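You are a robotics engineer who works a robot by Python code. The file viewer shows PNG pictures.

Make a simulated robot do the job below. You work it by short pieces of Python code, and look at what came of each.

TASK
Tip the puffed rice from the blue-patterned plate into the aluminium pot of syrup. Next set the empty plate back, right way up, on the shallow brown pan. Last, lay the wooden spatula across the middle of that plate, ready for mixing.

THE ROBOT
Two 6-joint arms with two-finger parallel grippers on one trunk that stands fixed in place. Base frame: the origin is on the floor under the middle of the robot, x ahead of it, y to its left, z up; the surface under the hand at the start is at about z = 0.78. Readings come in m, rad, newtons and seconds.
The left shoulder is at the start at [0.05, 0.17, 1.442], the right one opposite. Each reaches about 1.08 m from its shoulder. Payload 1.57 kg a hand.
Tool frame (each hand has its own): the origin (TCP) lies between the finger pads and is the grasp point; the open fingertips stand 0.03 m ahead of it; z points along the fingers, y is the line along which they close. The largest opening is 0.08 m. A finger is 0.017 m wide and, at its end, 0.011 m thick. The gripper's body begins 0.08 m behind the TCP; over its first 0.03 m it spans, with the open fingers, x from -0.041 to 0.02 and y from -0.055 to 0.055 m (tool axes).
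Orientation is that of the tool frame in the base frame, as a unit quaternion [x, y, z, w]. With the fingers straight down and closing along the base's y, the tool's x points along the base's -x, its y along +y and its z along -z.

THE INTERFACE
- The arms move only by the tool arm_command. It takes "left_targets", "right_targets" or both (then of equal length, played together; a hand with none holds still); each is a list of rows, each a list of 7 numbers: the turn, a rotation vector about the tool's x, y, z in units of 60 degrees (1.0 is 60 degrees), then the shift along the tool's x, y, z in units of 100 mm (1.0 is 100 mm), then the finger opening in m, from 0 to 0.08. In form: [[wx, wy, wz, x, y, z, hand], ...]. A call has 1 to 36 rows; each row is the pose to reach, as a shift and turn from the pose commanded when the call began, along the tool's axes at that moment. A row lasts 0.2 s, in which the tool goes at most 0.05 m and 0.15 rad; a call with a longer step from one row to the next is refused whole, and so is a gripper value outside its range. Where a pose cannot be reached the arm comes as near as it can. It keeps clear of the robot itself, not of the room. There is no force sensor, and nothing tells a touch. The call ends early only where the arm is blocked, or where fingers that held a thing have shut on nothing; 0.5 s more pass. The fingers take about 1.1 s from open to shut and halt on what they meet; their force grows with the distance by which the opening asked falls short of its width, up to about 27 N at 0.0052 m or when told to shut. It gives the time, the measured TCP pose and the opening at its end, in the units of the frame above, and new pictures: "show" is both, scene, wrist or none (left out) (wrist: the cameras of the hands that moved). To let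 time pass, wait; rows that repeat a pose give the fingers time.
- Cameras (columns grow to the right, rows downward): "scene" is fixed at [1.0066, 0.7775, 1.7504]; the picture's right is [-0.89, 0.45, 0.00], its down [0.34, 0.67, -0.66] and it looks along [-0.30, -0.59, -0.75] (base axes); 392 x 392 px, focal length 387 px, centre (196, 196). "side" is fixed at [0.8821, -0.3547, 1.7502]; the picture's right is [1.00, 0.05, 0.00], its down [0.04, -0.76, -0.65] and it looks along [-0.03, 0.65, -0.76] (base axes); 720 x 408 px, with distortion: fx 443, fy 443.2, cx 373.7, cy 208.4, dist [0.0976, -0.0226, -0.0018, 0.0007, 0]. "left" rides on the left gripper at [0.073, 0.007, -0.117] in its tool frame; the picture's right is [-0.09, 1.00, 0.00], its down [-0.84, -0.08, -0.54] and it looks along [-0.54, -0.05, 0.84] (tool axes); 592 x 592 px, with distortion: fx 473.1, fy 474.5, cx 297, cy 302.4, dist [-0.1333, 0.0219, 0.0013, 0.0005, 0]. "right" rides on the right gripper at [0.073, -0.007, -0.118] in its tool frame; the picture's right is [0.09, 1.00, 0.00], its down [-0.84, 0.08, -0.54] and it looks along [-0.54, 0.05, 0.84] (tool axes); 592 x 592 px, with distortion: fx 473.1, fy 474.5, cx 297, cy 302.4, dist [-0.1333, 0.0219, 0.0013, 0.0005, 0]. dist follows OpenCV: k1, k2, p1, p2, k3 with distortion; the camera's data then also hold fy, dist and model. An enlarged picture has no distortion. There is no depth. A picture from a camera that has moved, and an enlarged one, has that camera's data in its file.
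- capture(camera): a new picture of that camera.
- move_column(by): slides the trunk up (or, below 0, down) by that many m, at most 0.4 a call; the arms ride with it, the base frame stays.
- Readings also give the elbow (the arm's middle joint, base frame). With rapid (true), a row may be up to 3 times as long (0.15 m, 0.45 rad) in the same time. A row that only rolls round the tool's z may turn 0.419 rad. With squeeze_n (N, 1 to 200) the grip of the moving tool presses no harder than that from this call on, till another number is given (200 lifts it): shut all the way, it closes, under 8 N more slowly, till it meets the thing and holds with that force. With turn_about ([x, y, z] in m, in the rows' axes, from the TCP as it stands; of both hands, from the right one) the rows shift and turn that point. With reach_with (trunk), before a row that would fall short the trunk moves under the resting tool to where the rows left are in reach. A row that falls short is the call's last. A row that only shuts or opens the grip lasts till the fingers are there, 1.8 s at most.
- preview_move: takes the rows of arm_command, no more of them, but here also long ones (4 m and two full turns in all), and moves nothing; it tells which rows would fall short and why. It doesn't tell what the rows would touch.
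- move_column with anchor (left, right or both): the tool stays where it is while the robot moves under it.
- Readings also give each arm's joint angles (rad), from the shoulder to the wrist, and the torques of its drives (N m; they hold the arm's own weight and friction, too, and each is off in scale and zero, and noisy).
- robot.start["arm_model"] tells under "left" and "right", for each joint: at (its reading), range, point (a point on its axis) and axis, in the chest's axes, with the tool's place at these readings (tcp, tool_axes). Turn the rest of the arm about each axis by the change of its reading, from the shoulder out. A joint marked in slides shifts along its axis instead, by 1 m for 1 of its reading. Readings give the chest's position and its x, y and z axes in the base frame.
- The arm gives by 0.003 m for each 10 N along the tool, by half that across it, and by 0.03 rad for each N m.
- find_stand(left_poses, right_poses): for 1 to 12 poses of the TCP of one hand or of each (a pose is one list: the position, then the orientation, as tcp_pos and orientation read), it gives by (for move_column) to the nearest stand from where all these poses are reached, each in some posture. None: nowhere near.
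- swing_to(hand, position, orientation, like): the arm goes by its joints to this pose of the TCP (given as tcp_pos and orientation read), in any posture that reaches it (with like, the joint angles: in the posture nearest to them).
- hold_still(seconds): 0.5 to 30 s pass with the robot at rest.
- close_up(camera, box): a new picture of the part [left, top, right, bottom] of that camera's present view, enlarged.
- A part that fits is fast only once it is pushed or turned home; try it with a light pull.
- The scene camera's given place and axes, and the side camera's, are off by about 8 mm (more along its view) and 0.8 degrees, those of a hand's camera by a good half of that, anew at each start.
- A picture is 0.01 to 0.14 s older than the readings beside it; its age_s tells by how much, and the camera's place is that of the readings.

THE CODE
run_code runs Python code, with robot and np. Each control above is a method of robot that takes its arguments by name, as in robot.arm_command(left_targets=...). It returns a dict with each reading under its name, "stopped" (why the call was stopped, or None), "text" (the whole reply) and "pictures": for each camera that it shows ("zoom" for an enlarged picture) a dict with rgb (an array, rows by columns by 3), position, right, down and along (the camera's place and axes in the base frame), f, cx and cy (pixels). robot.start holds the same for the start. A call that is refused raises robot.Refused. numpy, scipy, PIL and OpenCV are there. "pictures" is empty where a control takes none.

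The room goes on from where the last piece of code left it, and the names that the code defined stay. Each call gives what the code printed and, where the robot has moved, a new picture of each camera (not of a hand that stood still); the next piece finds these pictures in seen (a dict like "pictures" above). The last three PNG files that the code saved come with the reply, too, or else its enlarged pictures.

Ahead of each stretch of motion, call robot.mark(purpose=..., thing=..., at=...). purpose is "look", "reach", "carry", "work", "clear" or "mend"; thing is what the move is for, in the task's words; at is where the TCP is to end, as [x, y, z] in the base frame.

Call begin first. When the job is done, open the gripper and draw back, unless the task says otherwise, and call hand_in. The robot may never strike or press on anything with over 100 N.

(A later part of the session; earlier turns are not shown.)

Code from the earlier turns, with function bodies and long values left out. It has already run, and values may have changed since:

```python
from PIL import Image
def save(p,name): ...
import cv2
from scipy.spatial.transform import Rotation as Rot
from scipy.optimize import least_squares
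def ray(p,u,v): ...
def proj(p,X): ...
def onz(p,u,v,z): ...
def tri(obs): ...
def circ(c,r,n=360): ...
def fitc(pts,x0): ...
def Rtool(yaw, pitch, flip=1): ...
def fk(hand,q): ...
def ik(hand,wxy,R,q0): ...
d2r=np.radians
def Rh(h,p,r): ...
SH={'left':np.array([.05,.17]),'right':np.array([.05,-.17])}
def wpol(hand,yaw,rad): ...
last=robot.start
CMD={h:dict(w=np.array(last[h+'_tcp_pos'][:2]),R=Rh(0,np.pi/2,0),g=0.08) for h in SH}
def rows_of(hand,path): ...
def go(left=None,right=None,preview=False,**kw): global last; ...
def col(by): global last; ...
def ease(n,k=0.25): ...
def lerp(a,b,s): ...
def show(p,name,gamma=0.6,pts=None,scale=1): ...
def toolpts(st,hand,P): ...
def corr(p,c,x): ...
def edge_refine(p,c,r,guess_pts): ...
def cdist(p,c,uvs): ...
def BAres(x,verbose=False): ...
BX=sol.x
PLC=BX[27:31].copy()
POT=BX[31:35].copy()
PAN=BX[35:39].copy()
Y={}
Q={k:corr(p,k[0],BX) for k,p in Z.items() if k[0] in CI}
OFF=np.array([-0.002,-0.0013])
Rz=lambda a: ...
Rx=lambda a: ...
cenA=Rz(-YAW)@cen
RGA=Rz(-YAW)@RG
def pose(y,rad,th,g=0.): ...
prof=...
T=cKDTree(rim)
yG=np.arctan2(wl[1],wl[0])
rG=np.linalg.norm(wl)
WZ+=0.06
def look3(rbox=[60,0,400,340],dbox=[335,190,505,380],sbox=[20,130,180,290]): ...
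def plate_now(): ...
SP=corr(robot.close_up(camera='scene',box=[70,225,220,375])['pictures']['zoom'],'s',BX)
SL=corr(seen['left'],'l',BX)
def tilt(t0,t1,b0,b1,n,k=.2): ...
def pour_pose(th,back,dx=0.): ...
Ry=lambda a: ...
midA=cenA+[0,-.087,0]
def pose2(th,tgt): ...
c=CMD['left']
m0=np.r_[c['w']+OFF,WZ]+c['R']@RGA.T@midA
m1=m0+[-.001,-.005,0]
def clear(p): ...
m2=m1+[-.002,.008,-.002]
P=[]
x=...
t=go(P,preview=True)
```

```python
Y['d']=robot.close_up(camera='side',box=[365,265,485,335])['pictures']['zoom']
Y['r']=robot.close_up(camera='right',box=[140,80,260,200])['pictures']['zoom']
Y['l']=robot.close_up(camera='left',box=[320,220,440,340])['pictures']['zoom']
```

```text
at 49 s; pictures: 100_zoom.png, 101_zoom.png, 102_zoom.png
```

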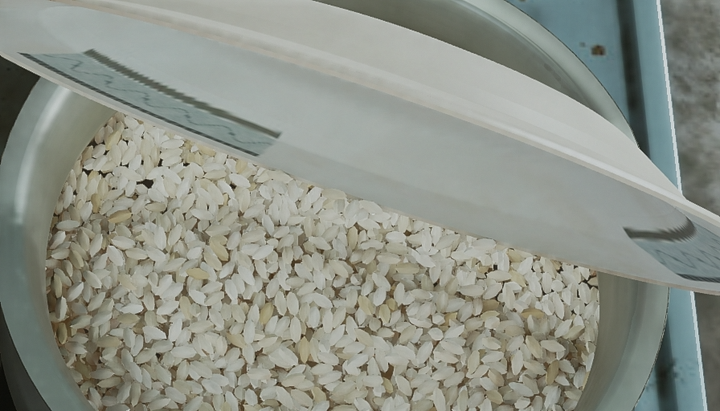

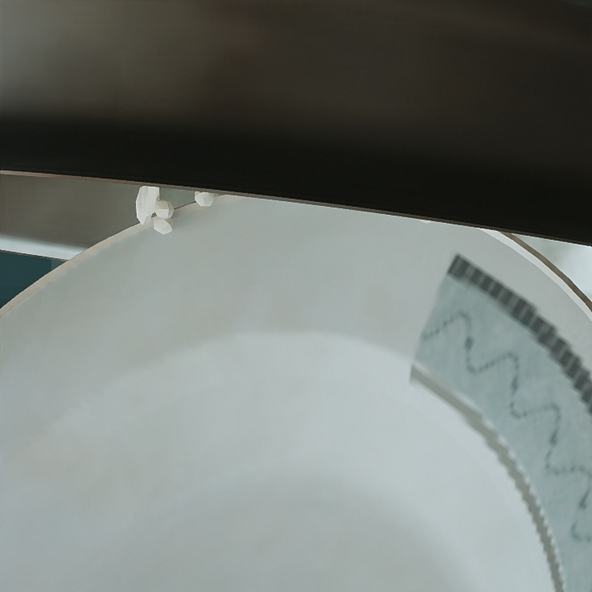

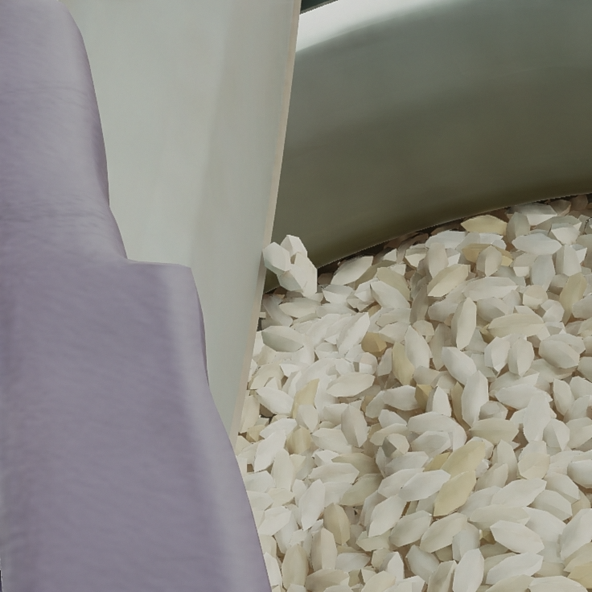

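```python
m3=m2+[-.005,.004,.002]
P=[]
for s in ease(8,.4):
    p,x=pose2(d2r(lerp(112,126,s)),lerp(m2,m3,s)); P.append(p)
print(x,[clear(p) for p in P[::2]],P[-1][0])
assert min(clear(p) for p in P)>.014
t=go(P,preview=True)
assert 'every row' in t
r=go(P)
Y['d']=robot.close_up(camera='side',box=[325,215,515,385])['pictures']['zoom']
Y['r']=robot.close_up(camera='right',box=[120,70,280,230])['pictures']['zoom']
Y['l']=robot.close_up(camera='left',box=[320,220,440,340])['pictures']['zoom']
```

```text
[-0.2154  0.5517  0.1794] [np.float64(0.015), np.float64(0.0154), np.float64(0.0158), np.float64(0.0163)] [0.5889 0.0521]
left 8 rows; max step 0.0025 0.044
every row is in reach
left 8 rows; max step 0.0025 0.044
t: 51.4
left_tcp_pos: [0.8075, 0.0441, 1.0925]
left_orientation: [0.681, -0.241, 0.658, -0.213]
left_width: 0.0024
left_joint angles: [-0.22, 0.0, 0.075, 0.075, -1.346, -0.199, -2.443]
left_joint torques: [-0.35, -0.02, 0.21, 0.16, -0.35, 0.29, 0.08]
left_elbow: [0.4898, 0.0763, 1.105]
right_tcp_pos: [0.626, -0.0962, 1.0396]
right_orientation: [-0.275, 0.755, 0.204, 0.559]
right_width: 0.0801
right_joint angles: [0.143, 0.0, 0.002, 0.017, 1.183, -0.88, -1.316]
right_joint torques: [0.15, -0.05, 0.03, -0.49, 0.83, 0.18, 0.01]
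right_elbow: [0.3636, -0.2166, 1.1036]
left joints allow a turn about the tool's z of: [0.524, -5.411]
trunk travel left (down, up): [-0.609, 0.361]
chest position: [0.0003, 0.0006, 1.1023]
chest axes: [[1.0, 0.0, -0.0005], [0.0, 1.0, 0.0002], [0.0005, -0.0002, 1.0]]
at 51 s; pictures: scene, left, side, 105_zoom.png, 106_zoom.png, 107_zoom.png
```

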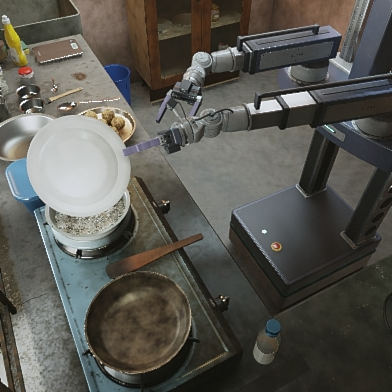

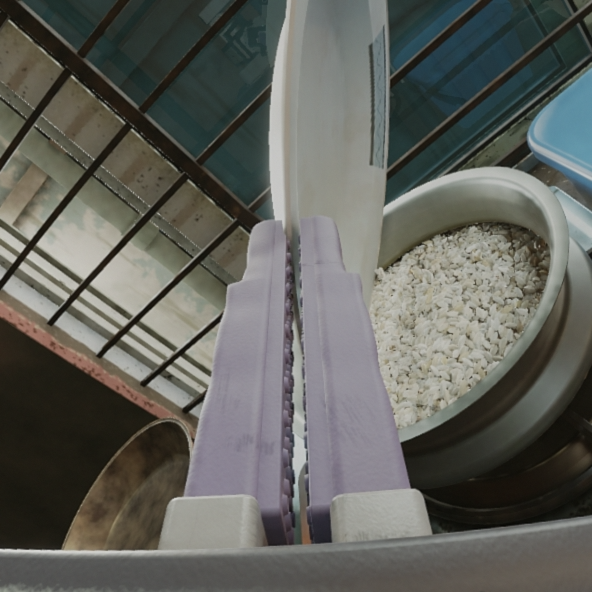

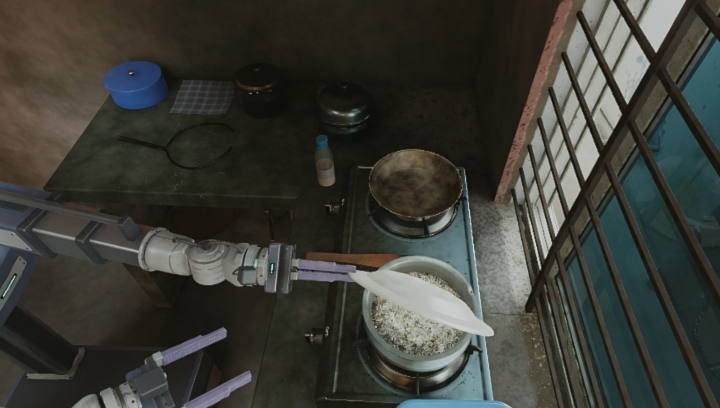

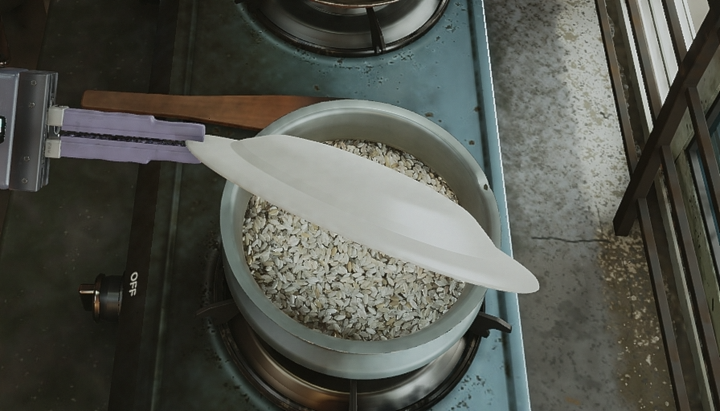

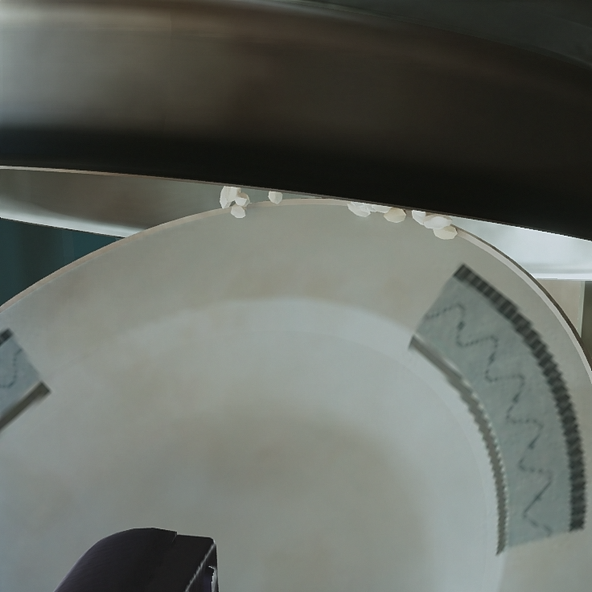

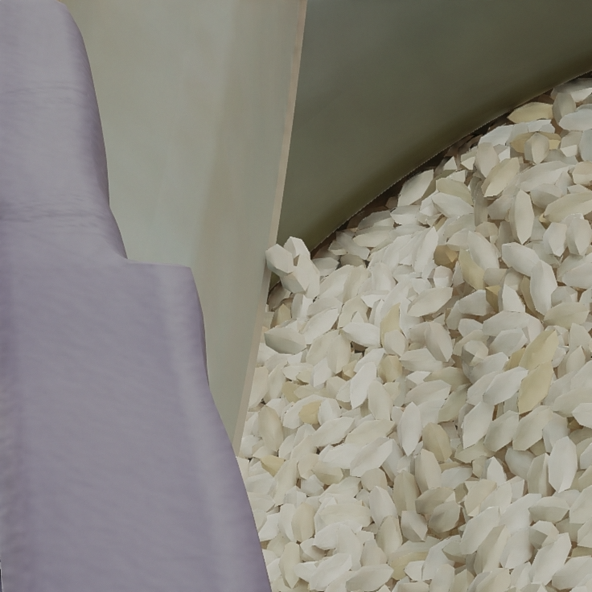

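```python
def pose3(th,tgt,pt):
    def res(x):
        return np.r_[wpol('left',x[0],x[1])+OFF,WZ]+Rz(x[0])@Ry(x[2])@Rx(th)@pt-tgt
    x=least_squares(res,[-.15,.555,0]).x
    return (wpol('left',x[0],x[1]),Rz(x[0])@Ry(x[2])@Rx(th)@RGA,0.),x
c=CMD['left']; M=c['R']@RGA.T; c0=np.r_[c['w']+OFF,WZ]+M@cenA; ax=M[:,0]*[1,1,0]
A=pose3(d2r(118),c0+[0,0,.008]+.008*ax,cenA)[0]; B=pose3(d2r(126),c0+[0,0,.001]-.004*ax,cenA)[0]; E=(c['w'],c['R'],0.)
print(clear(A),clear(B),A[0],B[0])
P=[A,B,A,B,A,E]
assert min(clear(p) for p in P)>.011
r=go(P)
Y['d']=robot.close_up(camera='side',box=[325,215,515,385])['pictures']['zoom']
Y['r']=robot.close_up(camera='right',box=[120,70,280,230])['pictures']['zoom']
Y['l']=robot.close_up(camera='left',box=[320,220,440,340])['pictures']['zoom']
```

```text
0.0146 0.0193 [0.5958 0.048 ] [0.585  0.0529]
left 6 rows; max step 0.0114 0.145
t: 53.0
left_tcp_pos: [0.8047, 0.0443, 1.0935]
left_orientation: [0.681, -0.24, 0.658, -0.213]
left_width: 0.0024
left_joint angles: [-0.222, 0.0, 0.075, 0.075, -1.36, -0.201, -2.426]
left_joint torques: [0.51, 0.05, 0.3, 0.09, -0.26, 0.44, 0.01]
left_elbow: [0.4875, 0.0687, 1.1045]
right_tcp_pos: [0.6259, -0.0962, 1.0397]
right_orientation: [-0.275, 0.755, 0.204, 0.559]
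right_width: 0.0801
right_joint angles: [0.143, 0.0, 0.002, 0.017, 1.183, -0.88, -1.316]
right_joint torques: [0.14, -0.05, 0.01, -0.11, 0.82, 0.19, 0.01]
right_elbow: [0.3636, -0.2166, 1.1036]
left joints allow a turn about the tool's z of: [0.524, -5.411]
trunk travel left (down, up): [-0.609, 0.361]
chest position: [0.0002, 0.0006, 1.1023]
chest axes: [[1.0, 0.0, -0.0003], [0.0, 1.0, 0.0002], [0.0003, -0.0002, 1.0]]
at 53 s; pictures: scene, side, 110_zoom.png, 111_zoom.png, 112_zoom.png
```

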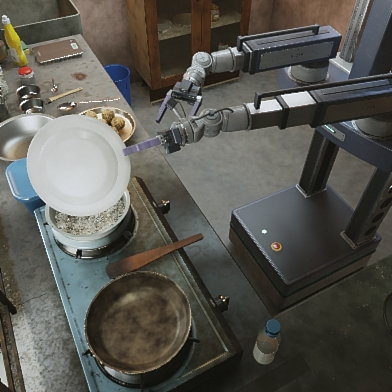

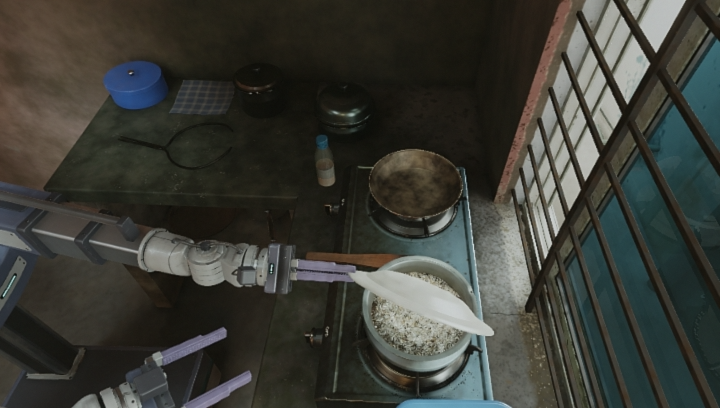

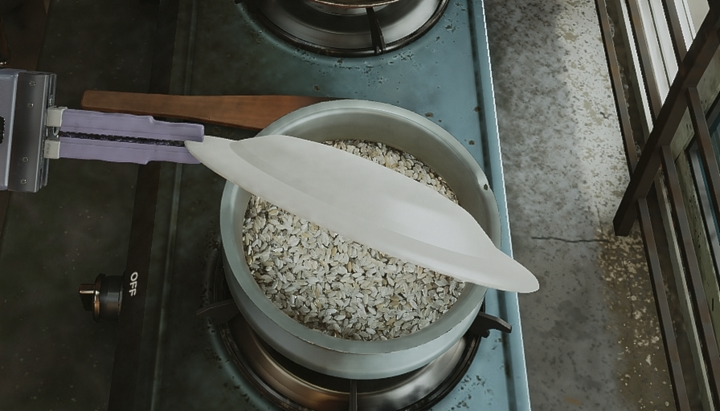

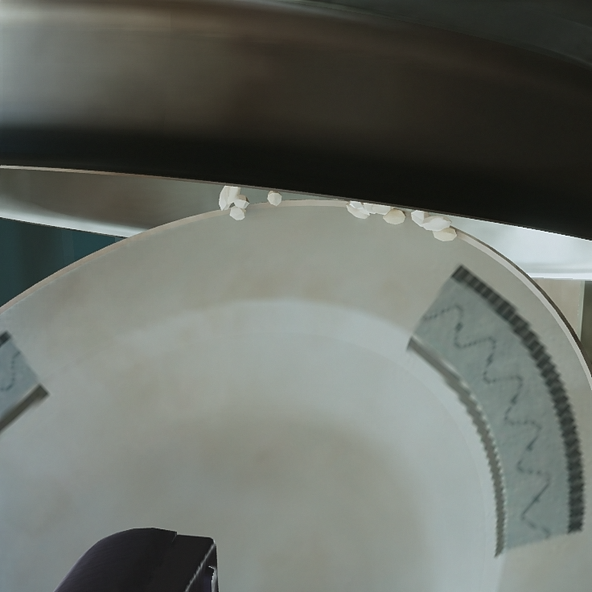

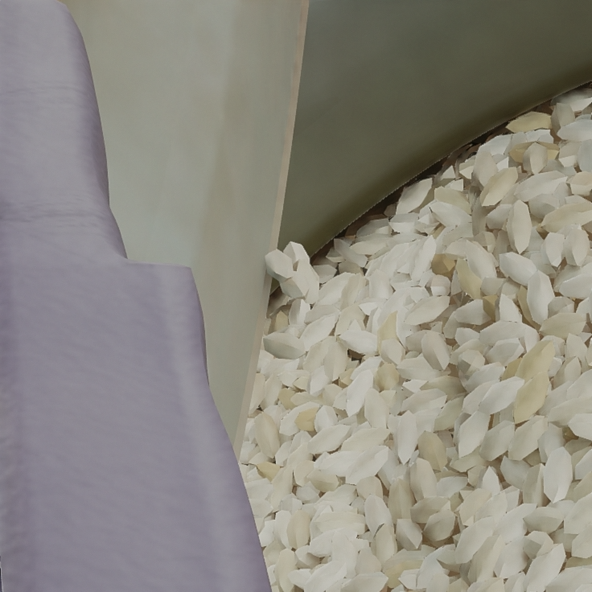

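```python
lipA=cenA+[0,-.13,0]
def pose4(th,dl,txy,pt):
    def res(x):
        return wpol('left',x[0],x[1])+OFF+(Rz(x[0])@Ry(dl)@Rx(th)@pt)[:2]-txy
    x=least_squares(res,[-.15,.555]).x
    return (wpol('left',x[0],x[1]),Rz(x[0])@Ry(dl)@Rx(th)@RGA,0.),x
c=CMD['left']; l0=np.r_[c['w']+OFF,WZ]+c['R']@RGA.T@lipA; print(l0-POT[:3])
P=[];q=last['left_joint angles']
for s in ease(10,.4):
    p,x=pose4(d2r(lerp(126,146,s)),lerp(.1794,.2,s),l0[:2]+[0,.004*s],lipA); P.append(p); q,_=ik('left',p[0],p[1],q)
XE=x
print(q,x,[clear(p) for p in P[::2]],P[-1][0],np.r_[p[0]+OFF,WZ]+p[1]@RGA.T@lipA-POT[:3])
t=go(P,preview=True)
assert 'every row' in t
r=go(P)
Y['d']=robot.close_up(camera='side',box=[325,215,515,385])['pictures']['zoom']
Y['r']=robot.close_up(camera='right',box=[120,90,280,250])['pictures']['zoom']
Y['l']=robot.close_up(camera='left',box=[320,220,440,340])['pictures']['zoom']
```

```text
[-0.0083  0.0424 -0.0046]
[-0.2307  0.      0.0711  0.0711 -1.5221 -0.1301 -2.609 ] [-0.2303  0.5425] [np.float64(0.0169), np.float64(0.0213), np.float64(0.028), np.float64(0.0352), np.float64(0.0403)] [0.5782 0.0462] [-0.0083  0.0464  0.0339]
left 10 rows; max step 0.0039 0.05
every row is in reach
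left 10 rows; max step 0.0039 0.05
t: 55.3
left_tcp_pos: [0.7934, 0.0218, 1.1007]
left_orientation: [0.606, -0.37, 0.636, -0.301]
left_width: 0.0024
left_joint angles: [-0.232, 0.0, 0.07, 0.07, -1.518, -0.127, -2.613]
left_joint torques: [0.42, 0.02, -0.24, -0.29, -0.1, 0.16, 0.01]
left_elbow: [0.4782, 0.0694, 1.1051]
right_tcp_pos: [0.626, -0.0962, 1.0396]
right_orientation: [-0.275, 0.755, 0.204, 0.559]
right_width: 0.0801
right_joint angles: [0.143, 0.0, 0.002, 0.017, 1.183, -0.88, -1.316]
right_joint torques: [0.12, -0.06, -0.11, 0.12, 0.83, 0.17, 0.01]
right_elbow: [0.3636, -0.2166, 1.1036]
left joints allow a turn about the tool's z of: [0.349, -5.585]
trunk travel left (down, up): [-0.609, 0.361]
chest position: [0.0003, 0.0006, 1.1023]
chest axes: [[1.0, 0.0, -0.0005], [0.0, 1.0, 0.0002], [0.0005, -0.0002, 1.0]]
at 55 s; pictures: scene, left, side, 116_zoom.png, 117_zoom.png, 118_zoom.png
```

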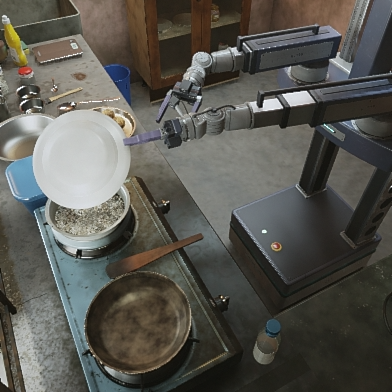

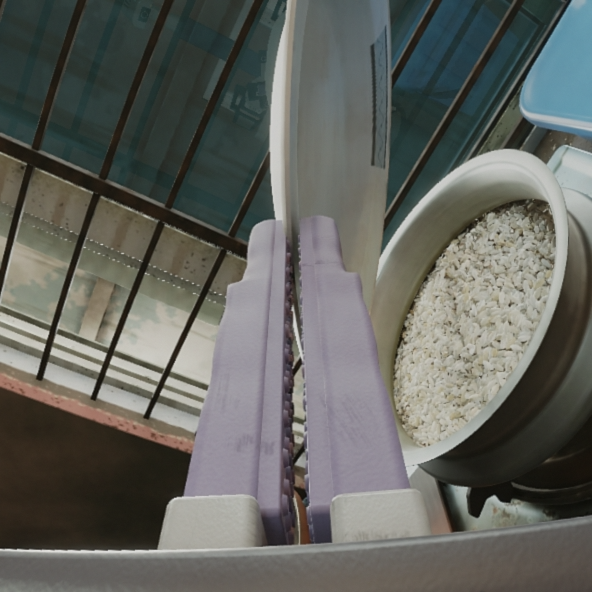

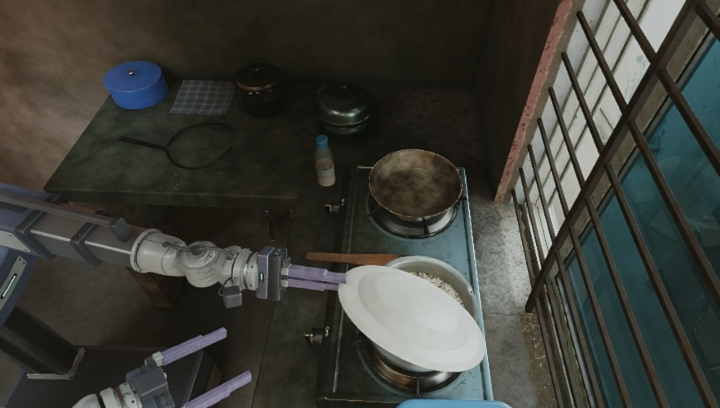

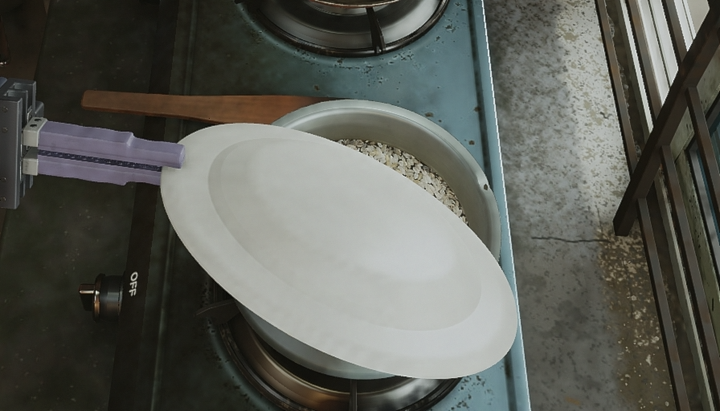

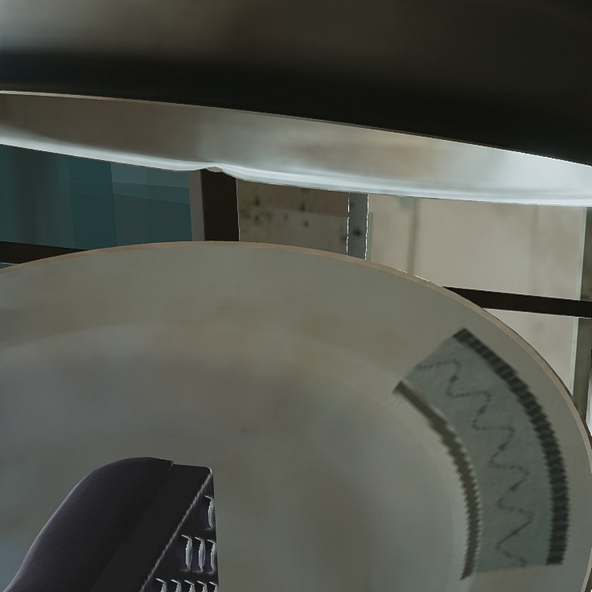

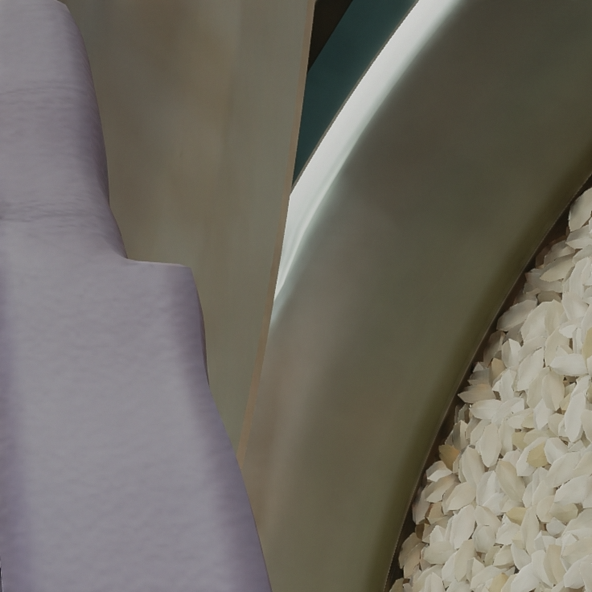

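```python
from scipy.interpolate import PchipInterpolator as PC
ths=np.array([0,20,40,60,80,100,120,146.])
fy=PC(ths,[yG,.135,.015,-.075,-.135,-.175,-.205,XE[0]]); fr=PC(ths,[rG,.562,.555,.553,.552,.55,.547,XE[1]]); fd=PC(ths,[0,0,-.02,-.03,-.02,.02,.09,.2])
P=[];q=last['left_joint angles'];qs=[]
for s in ease(32,.25):
    th=max(0,146*(1-s)); y=float(fy(th)); p=(wpol('left',y,float(fr(th))),Rz(y)@Ry(float(fd(th)))@Rx(d2r(th))@RGA,0.); P.append(p); q,_=ik('left',p[0],p[1],q); qs.append(q)
print(np.array(qs)[::3]); print([float(clear(p)) for p in P])
assert min(clear(p) for p in P)>.018
t=go(P,preview=True)
assert 'every row' in t
robot.mark(purpose='carry',thing='empty blue-patterned plate to the shallow brown pan',at=[0.810,0.362,0.963])
r=go(P)
Y['d']=robot.close_up(camera='side',box=[345,95,495,245])['pictures']['zoom']
Y['r']=robot.close_up(camera='right',box=[300,60,520,280])['pictures']['zoom']
Y['s']=robot.close_up(camera='scene',box=[50,210,220,380])['pictures']['zoom']
for k in 'drs': show(corr(Y[k],k,BX),k+'.png',gamma=.7,pts=[(plate_now(),(255,0,0)),(circ(PAN[:3],PAN[3],90),(0,255,0))],scale=1 if k=='r' else 2)
```

```text
[[-0.2303  0.      0.0712  0.0712 -1.5326 -0.1319 -2.589 ]
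 [-0.2241  0.      0.0719  0.0719 -1.6379 -0.1569 -2.3477]
 [-0.209   0.      0.0731  0.0731 -1.7027 -0.1968 -2.0262]
 [-0.1861  0.      0.0744  0.0744 -1.6892 -0.2254 -1.7428]
 [-0.1566  0.      0.0754  0.0754 -1.5836 -0.2335 -1.5517]
 [-0.1172  0.      0.076   0.076  -1.3756 -0.2275 -1.4658]
 [-0.0613  0.      0.0765  0.0765 -1.0906 -0.2188 -1.4589]
 [ 0.0168  0.      0.0774  0.0774 -0.7457 -0.2191 -1.5135]
 [ 0.1174  0.      0.0802  0.0802 -0.4005 -0.2332 -1.5689]
 [ 0.2016  0.      0.0834  0.0834 -0.1458 -0.234  -1.5697]
 [ 0.2451  0.      0.0854  0.0854 -0.0105 -0.234  -1.5693]]
[0.0411, 0.0413, 0.0414, 0.0412, 0.0405, 0.0395, 0.0369, 0.0342, 0.0325, 0.0308, 0.0294, 0.0278, 0.0269, 0.0257, 0.024, 0.0224, 0.0209, 0.0196, 0.0183, 0.0159, 0.0134, 0.0122, 0.0119, 0.0149, 0.0263, 0.0461, 0.0662, 0.0847, 0.1003, 0.1122, 0.1197, 0.1222]
Traceback (most recent call last):
  File "code32", line 9, in <module>
    assert min(clear(p) for p in P)>.018
           ^^^^^^^^^^^^^^^^^^^^^^^^^^^^^
AssertionError
at 55 s; pictures: none, as the robot has not moved
```

```python
fy=PC(ths,[yG,.12,-.005,-.085,-.138,-.175,-.205,XE[0]]); fd=PC(ths,[0,-.015,-.04,-.05,-.035,.01,.085,.2])
P=[]
for s in ease(32,.3):
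    th=max(0,146*(1-s)); y=float(fy(th)); p=(wpol('left',y,float(fr(th))),Rz(y)@Ry(float(fd(th)))@Rx(d2r(th))@RGA,0.); P.append(p)
print([float(clear(p)) for p in P])
assert min(clear(p) for p in P)>.018
t=go(P,preview=True)
assert 'every row' in t
robot.mark(purpose='carry',thing='empty blue-patterned plate to the shallow brown pan',at=[0.810,0.362,0.963])
r=go(P)
Y['d']=robot.close_up(camera='side',box=[345,95,495,245])['pictures']['zoom']
Y['r']=robot.close_up(camera='right',box=[300,60,520,280])['pictures']['zoom']
Y['s']=robot.close_up(camera='scene',box=[50,210,220,380])['pictures']['zoom']
for k in 'drs': show(corr(Y[k],k,BX),k+'.png',gamma=.7,pts=[(plate_now(),(255,0,0)),(circ(PAN[:3],PAN[3],90),(0,255,0))],scale=1 if k=='r' else 2)
```

```text
[0.0411, 0.0414, 0.0417, 0.0417, 0.0414, 0.0408, 0.039, 0.0366, 0.0348, 0.0335, 0.0325, 0.0313, 0.0309, 0.0302, 0.0292, 0.0283, 0.0276, 0.027, 0.0264, 0.0258, 0.025, 0.0241, 0.023, 0.0239, 0.0315, 0.0479, 0.0669, 0.0849, 0.1004, 0.1123, 0.1197, 0.1222]
left 32 rows; max step 0.0252 0.107
every row is in reach
left 32 rows; max step 0.0252 0.107
t: 62.0
left_tcp_pos: [0.8113, 0.3635, 1.0507]
left_orientation: [0.481, 0.621, 0.49, 0.377]
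left_width: 0.0024
left_joint angles: [0.248, 0.0, 0.086, 0.086, -0.023, -0.236, -1.55]
left_joint torques: [-0.13, 0.0, 0.26, 0.25, -0.06, 1.71, 0.0]
left_elbow: [0.5061, 0.2847, 1.1055]
right_tcp_pos: [0.626, -0.0957, 1.0397]
right_orientation: [-0.275, 0.756, 0.203, 0.559]
right_width: 0.0801
right_joint angles: [0.143, 0.0, 0.002, 0.017, 1.183, -0.88, -1.316]
right_joint torques: [0.11, -0.05, -0.13, -0.49, 0.83, 0.19, 0.02]
right_elbow: [0.3636, -0.2166, 1.1036]
left joints allow a turn about the tool's z of: [1.396, -4.538]
trunk travel left (down, up): [-0.609, 0.361]
chest position: [0.0003, 0.0011, 1.1023]
chest axes: [[1.0, 0.0, -0.0005], [0.0, 1.0, -0.0002], [0.0005, 0.0002, 1.0]]
at 62 s; pictures: scene, left, side, d.png, r.png, s.png
```

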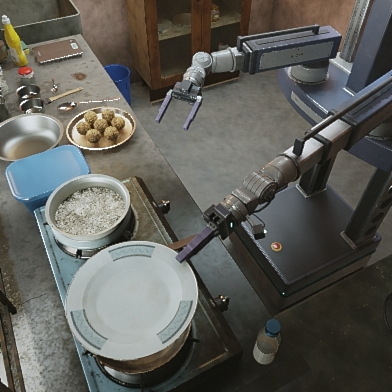

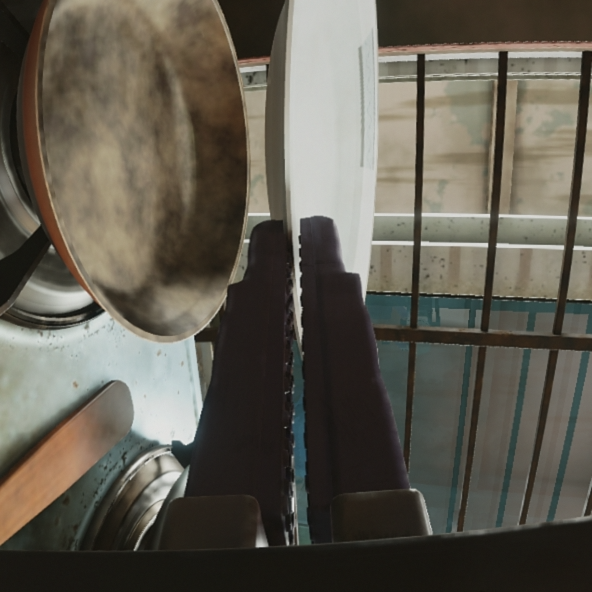

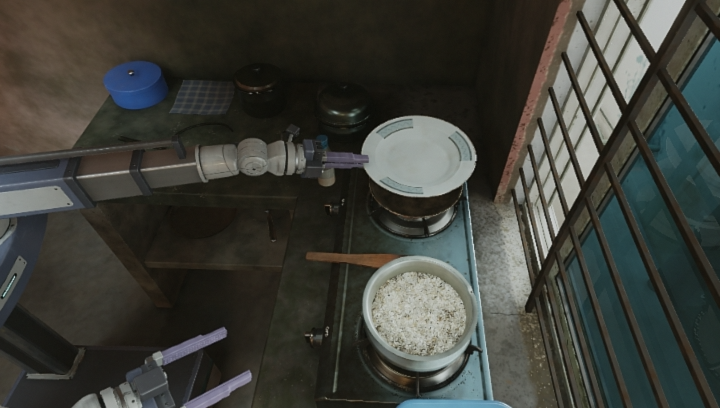

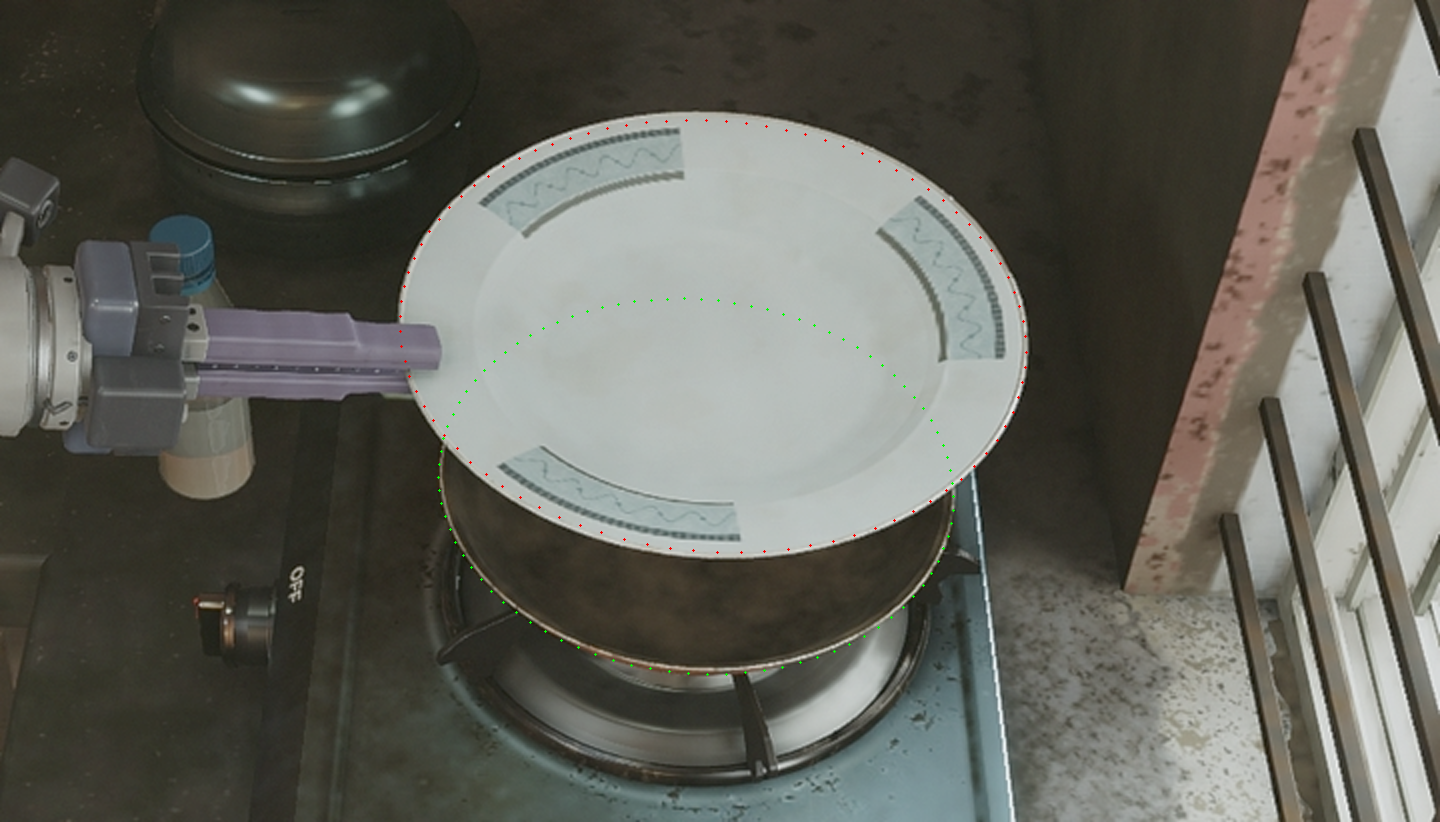

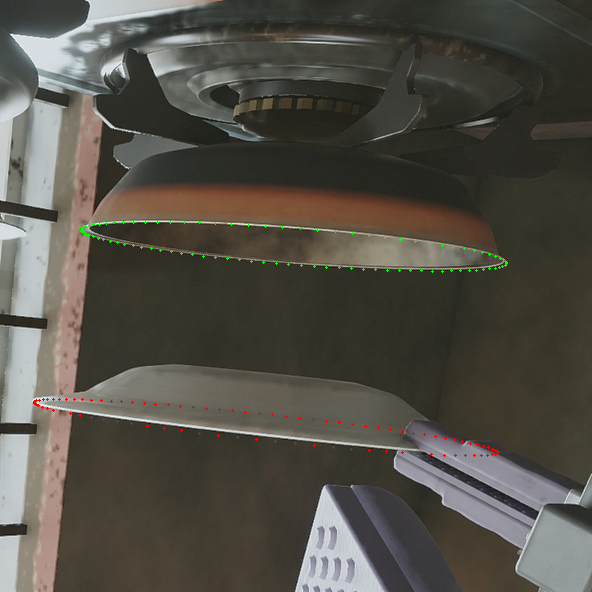

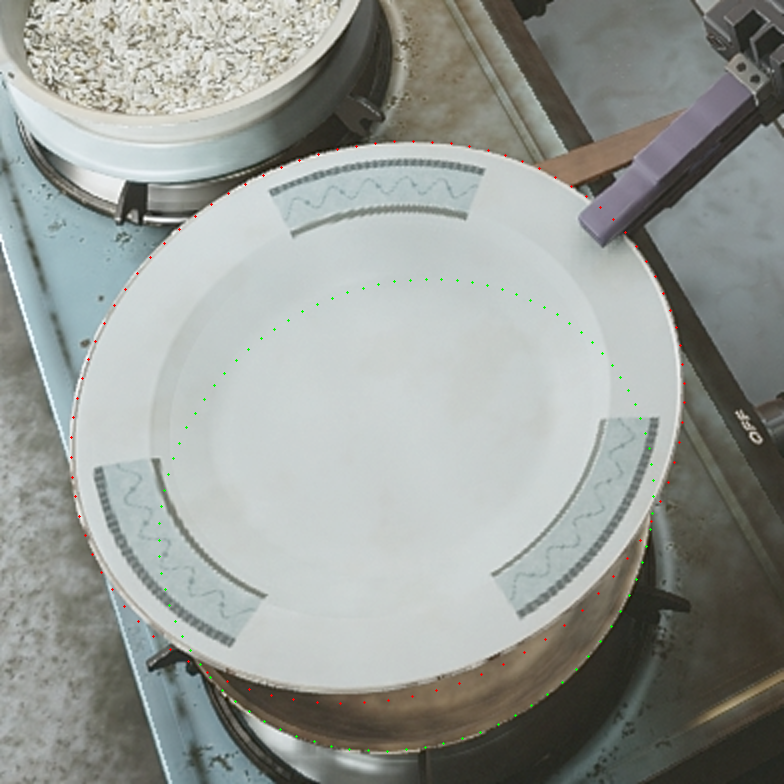

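```python
col(-0.089); WZ-=0.09
Y['r']=robot.close_up(camera='right',box=[305,100,515,310])['pictures']['zoom']
show(corr(Y['r'],'r',BX),'r.png',pts=[(circ(PLC[:3],PLC[3],90),(0,255,0)),(circ(PAN[:3],PAN[3],90),(0,0,255))])
R2=corr(robot.close_up(camera='right',box=[440,85,560,205])['pictures']['zoom'],'r',BX)
show(R2,'r2.png',gamma=.5)
# top-down rectified views of the spatula
def rect(p,z,x0=.66,x1=1.02,y0=.17,y1=.28,s=3000):
    xs=np.arange(x0,x1,1/s); ys=np.arange(y1,y0,-1/s); X,Yy=np.meshgrid(xs,ys)
    U=proj(p,np.stack([X.ravel(),Yy.ravel(),np.full(X.size,z)],1)).reshape(*X.shape,2).astype(np.float32)
    im=cv2.remap((255*(p['rgb']/255.)**.6).astype(np.uint8),U[...,0],U[...,1],cv2.INTER_LINEAR)
    for x in np.arange(np.ceil(x0*50)/50,x1,.02):
        for y in np.arange(np.ceil(y0*50)/50,y1,.02): cv2.circle(im,(int(round((x-x0)*s)),int(round((y1-y)*s))),1,(0,255,0),-1)
        cv2.putText(im,'%.2f'%x,(int((x-x0)*s)-14,12),0,.4,(255,255,0))
    for y in np.arange(np.ceil(y0*50)/50,y1,.02): cv2.putText(im,'%.2f'%y,(2,int((y1-y)*s)+4),0,.4,(255,255,0))
    return im
Image.fromarray(np.vstack([rect(p,.872) for p in (SP,Q['d4'],SL)])).save('rect.png')
```

```text
t: 63.6
left_tcp_pos: [0.8101, 0.3633, 0.9634]
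left_orientation: [0.481, 0.62, 0.49, 0.38]
left_width: 0.0024
left_joint angles: [0.248, 0.0, 0.086, 0.086, -0.019, -0.232, -1.552]
left_joint torques: [0.25, -0.01, -0.06, -0.24, -0.01, 1.22, -0.13]
left_elbow: [0.5076, 0.2851, 1.0164]
right_tcp_pos: [0.6274, -0.0957, 0.9499]
right_orientation: [-0.274, 0.755, 0.203, 0.56]
right_width: 0.0801
right_joint angles: [0.145, 0.0, 0.002, 0.017, 1.185, -0.88, -1.318]
right_joint torques: [0.17, -0.06, 0.32, -0.11, 0.72, 0.16, 0.05]
right_elbow: [0.367, -0.2166, 1.0136]
trunk travel left (down, up): [-0.52, 0.45]
chest position: [0.0006, 0.0001, 1.0142]
chest axes: [[1.0, 0.0, -0.0004], [0.0, 1.0, -0.0002], [0.0004, 0.0002, 1.0]]
at 64 s; pictures: scene, right, left, side, r.png, r2.png, rect.png
```

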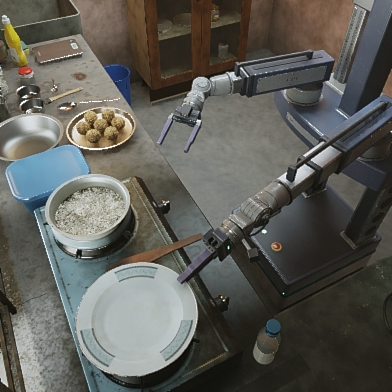

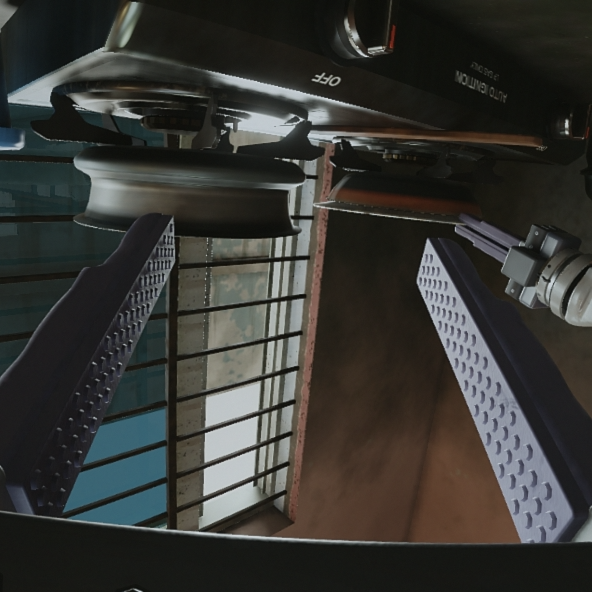

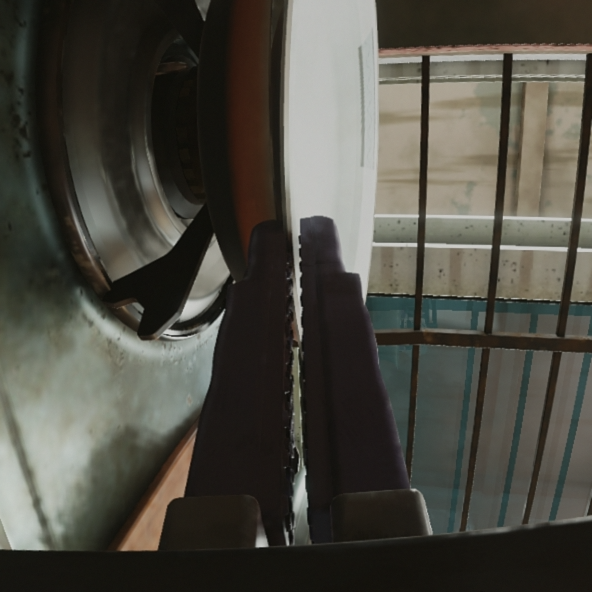

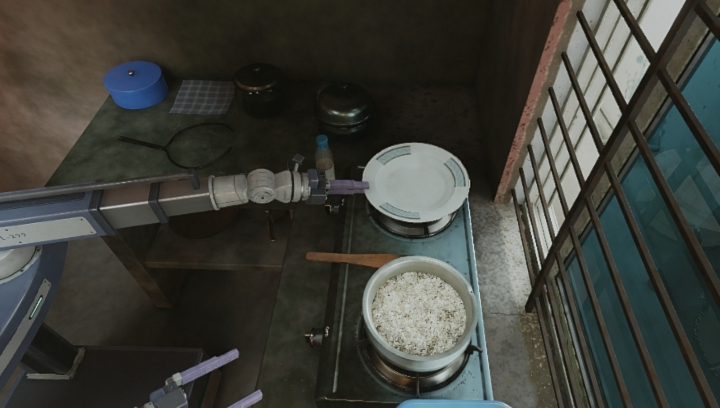

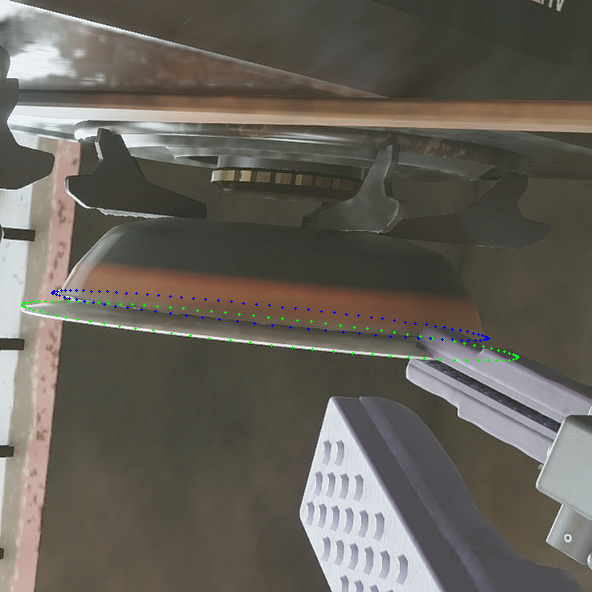

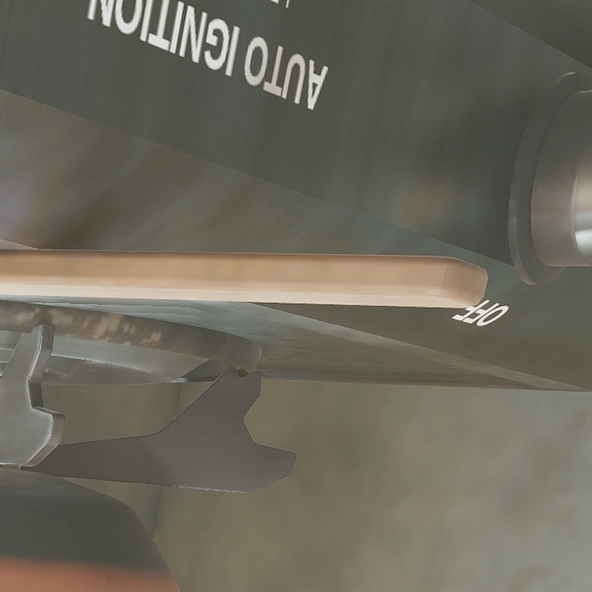

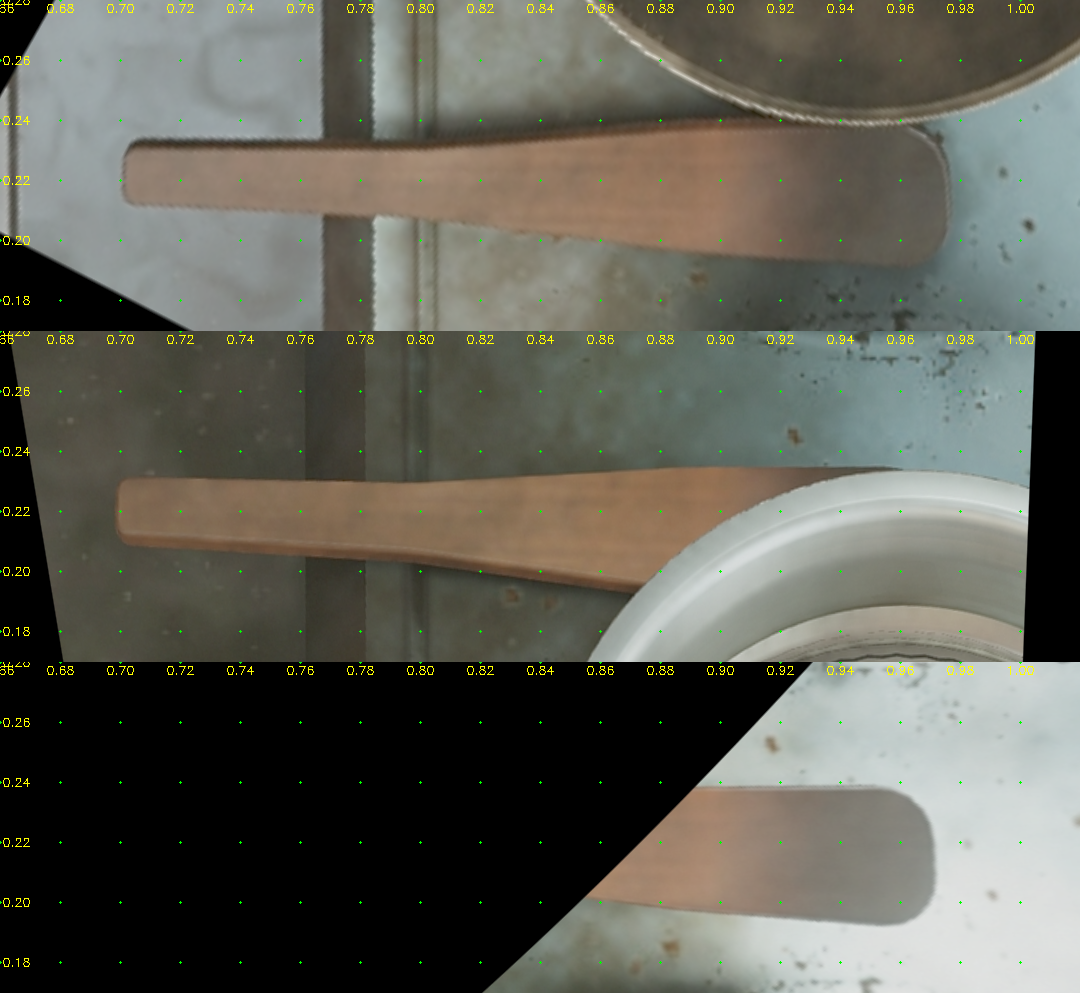

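```python
for uv in [(300,253),(300,303)]:
    o,d=ray(R2,*uv); print(o+d*(0.21-o[1])/d[1], o+d*(0.231-o[1])/d[1])
WZ=1.0145
HS=d2r(-1.6); PS=np.arcsin((WZ-0.865)/0.25)
tipS=np.array([0.770,0.2196]); WS=tipS-0.25*np.cos(PS)*np.array([np.cos(HS),np.sin(HS)])-OFF*[1,.5]
v=WS-SH['left']; yS=np.arctan2(v[1],v[0]); rS=np.linalg.norm(v)
def ramp(n,a,b,k=.4): return np.r_[np.zeros(a),ease(b-a,k),np.ones(n-b)]
n=24
P=[]
for a,b,p in zip(ramp(n,0,7),ramp(n,3,19,.3),ramp(n,8,24,.4)):
    P.append((wpol('left',lerp(yG,yS,b),lerp(rG,rS,a)),Rh(lerp(yG,HS,b),lerp(d2r(13.35),PS,p),np.pi/2*(1-b)),float(lerp(.02,.046,b))))
for w,R,g in P[::2]:
    tp=np.r_[w+OFF,WZ]+np.array([[0,s*(g/2+.01),.25] for s in (1,-1)])@R.T
    print(tp.ravel(),np.hypot(*(tp[:,:2]-PLC[:2]).T))
t=go(P,preview=True)
```

```text
[0.7249 0.21   0.867 ] [0.735  0.231  0.8642]
[0.723  0.21   0.8758] [0.733  0.231  0.8735]
[0.8397 0.3696 0.9762 0.8308 0.3673 0.9373] [0.1145 0.1237]
[0.8241 0.3656 0.9762 0.8151 0.3633 0.9373] [0.1306 0.1399]
[0.8076 0.3556 0.9768 0.7991 0.3502 0.9367] [0.1492 0.1589]
[0.8018 0.3397 0.9777 0.7946 0.3254 0.9359] [0.1598 0.1721]
[0.8053 0.3235 0.9761 0.7993 0.2973 0.9353] [0.1633 0.1816]
[0.8068 0.3071 0.9656 0.8009 0.2687 0.9295] [0.1701 0.1977]
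[0.8055 0.2902 0.9472 0.7993 0.2405 0.9197] [0.1807 0.2183]
[0.8009 0.2725 0.9248 0.7955 0.2136 0.909 ] [0.1952 0.2408]
[0.7935 0.2574 0.9029 0.7902 0.193  0.8983] [0.2108 0.2602]
[0.7845 0.2516 0.8852 0.7826 0.1856 0.8852] [0.2213 0.2706]
[0.7765 0.2518 0.8727 0.7746 0.1858 0.8727] [0.2273 0.2755]
[0.7716 0.2519 0.8659 0.7697 0.1859 0.8659] [0.231  0.2786]
left 24 rows; max step 0.0129 0.125
every row is in reach
at 64 s; pictures: scene, side
```

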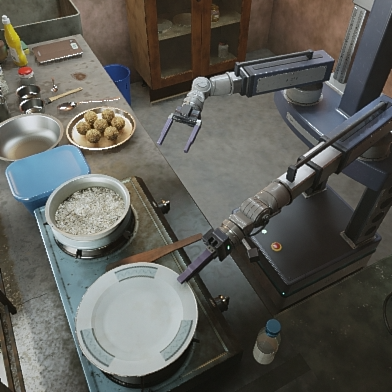

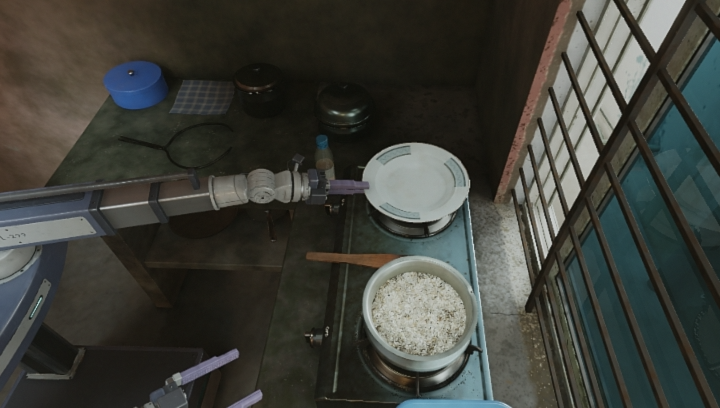

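```python
robot.mark(purpose='clear',thing='blue-patterned plate',at=[0.810,0.363,0.963])
c=CMD['left']; r=go([(c['w'],c['R'],0.02)])
assert r['left_width']>0.015
robot.mark(purpose='reach',thing='wooden spatula',at=[0.746,0.220,0.883])
r=go(P)
Y['d']=robot.close_up(camera='side',box=[280,215,420,295])['pictures']['zoom']
Y['r']=robot.close_up(camera='right',box=[420,85,560,225])['pictures']['zoom']
Y['s']=robot.close_up(camera='scene',box=[70,210,240,380])['pictures']['zoom']
for k in 'drs': show(Y[k],k+'.png',gamma=.7,scale=2 if k=='s' else 1)
```

```text
left 1 rows; max step 0 0
t: 64.3
left_tcp_pos: [0.8103, 0.3631, 0.9637]
left_orientation: [0.481, 0.62, 0.49, 0.38]
left_width: 0.0195
left_joint angles: [0.248, 0.0, 0.086, 0.086, -0.021, -0.23, -1.55]
left_joint torques: [0.45, 0.03, -0.2, -0.19, 0.04, 1.08, -0.07]
left_elbow: [0.5076, 0.2851, 1.0164]
right_tcp_pos: [0.6273, -0.0957, 0.9498]
right_orientation: [-0.274, 0.755, 0.204, 0.56]
right_width: 0.0801
right_joint angles: [0.145, 0.0, 0.002, 0.017, 1.185, -0.88, -1.316]
right_joint torques: [0.01, -0.04, 0.12, -0.38, 0.83, 0.18, -0.01]
right_elbow: [0.3673, -0.2161, 1.0137]
left joints allow a turn about the tool's z of: [1.396, -4.538]
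trunk travel left (down, up): [-0.52, 0.45]
chest position: [0.0005, 0.0001, 1.0142]
chest axes: [[1.0, 0.0, -0.0003], [0.0, 1.0, -0.0002], [0.0003, 0.0002, 1.0]]
left 24 rows; max step 0.0129 0.125
t: 69.4
left_tcp_pos: [0.7478, 0.2196, 0.8833]
left_orientation: [0.012, 0.893, -0.007, 0.45]
left_width: 0.0444
left_joint angles: [0.108, 0.0, 0.061, 0.061, 0.182, -0.651, -0.227]
left_joint torques: [0.51, -0.02, 0.2, 0.24, 0.18, 0.69, -0.02]
left_elbow: [0.4674, 0.2151, 1.0156]
right_tcp_pos: [0.6272, -0.0959, 0.9498]
right_orientation: [-0.274, 0.755, 0.203, 0.56]
right_width: 0.0801
right_joint angles: [0.145, 0.0, 0.002, 0.017, 1.185, -0.88, -1.316]
right_joint torques: [0.11, -0.06, 0.1, -0.32, 0.83, 0.18, 0.01]
right_elbow: [0.3673, -0.2161, 1.0137]
left joints allow a turn about the tool's z of: [2.793, -3.142]
trunk travel left (down, up): [-0.52, 0.45]
chest position: [0.0005, -0.0001, 1.0142]
chest axes: [[1.0, 0.0, -0.0003], [0.0, 1.0, 0.0], [0.0003, 0.0, 1.0]]
at 69 s; pictures: scene, left, side, d.png, r.png, s.png
```

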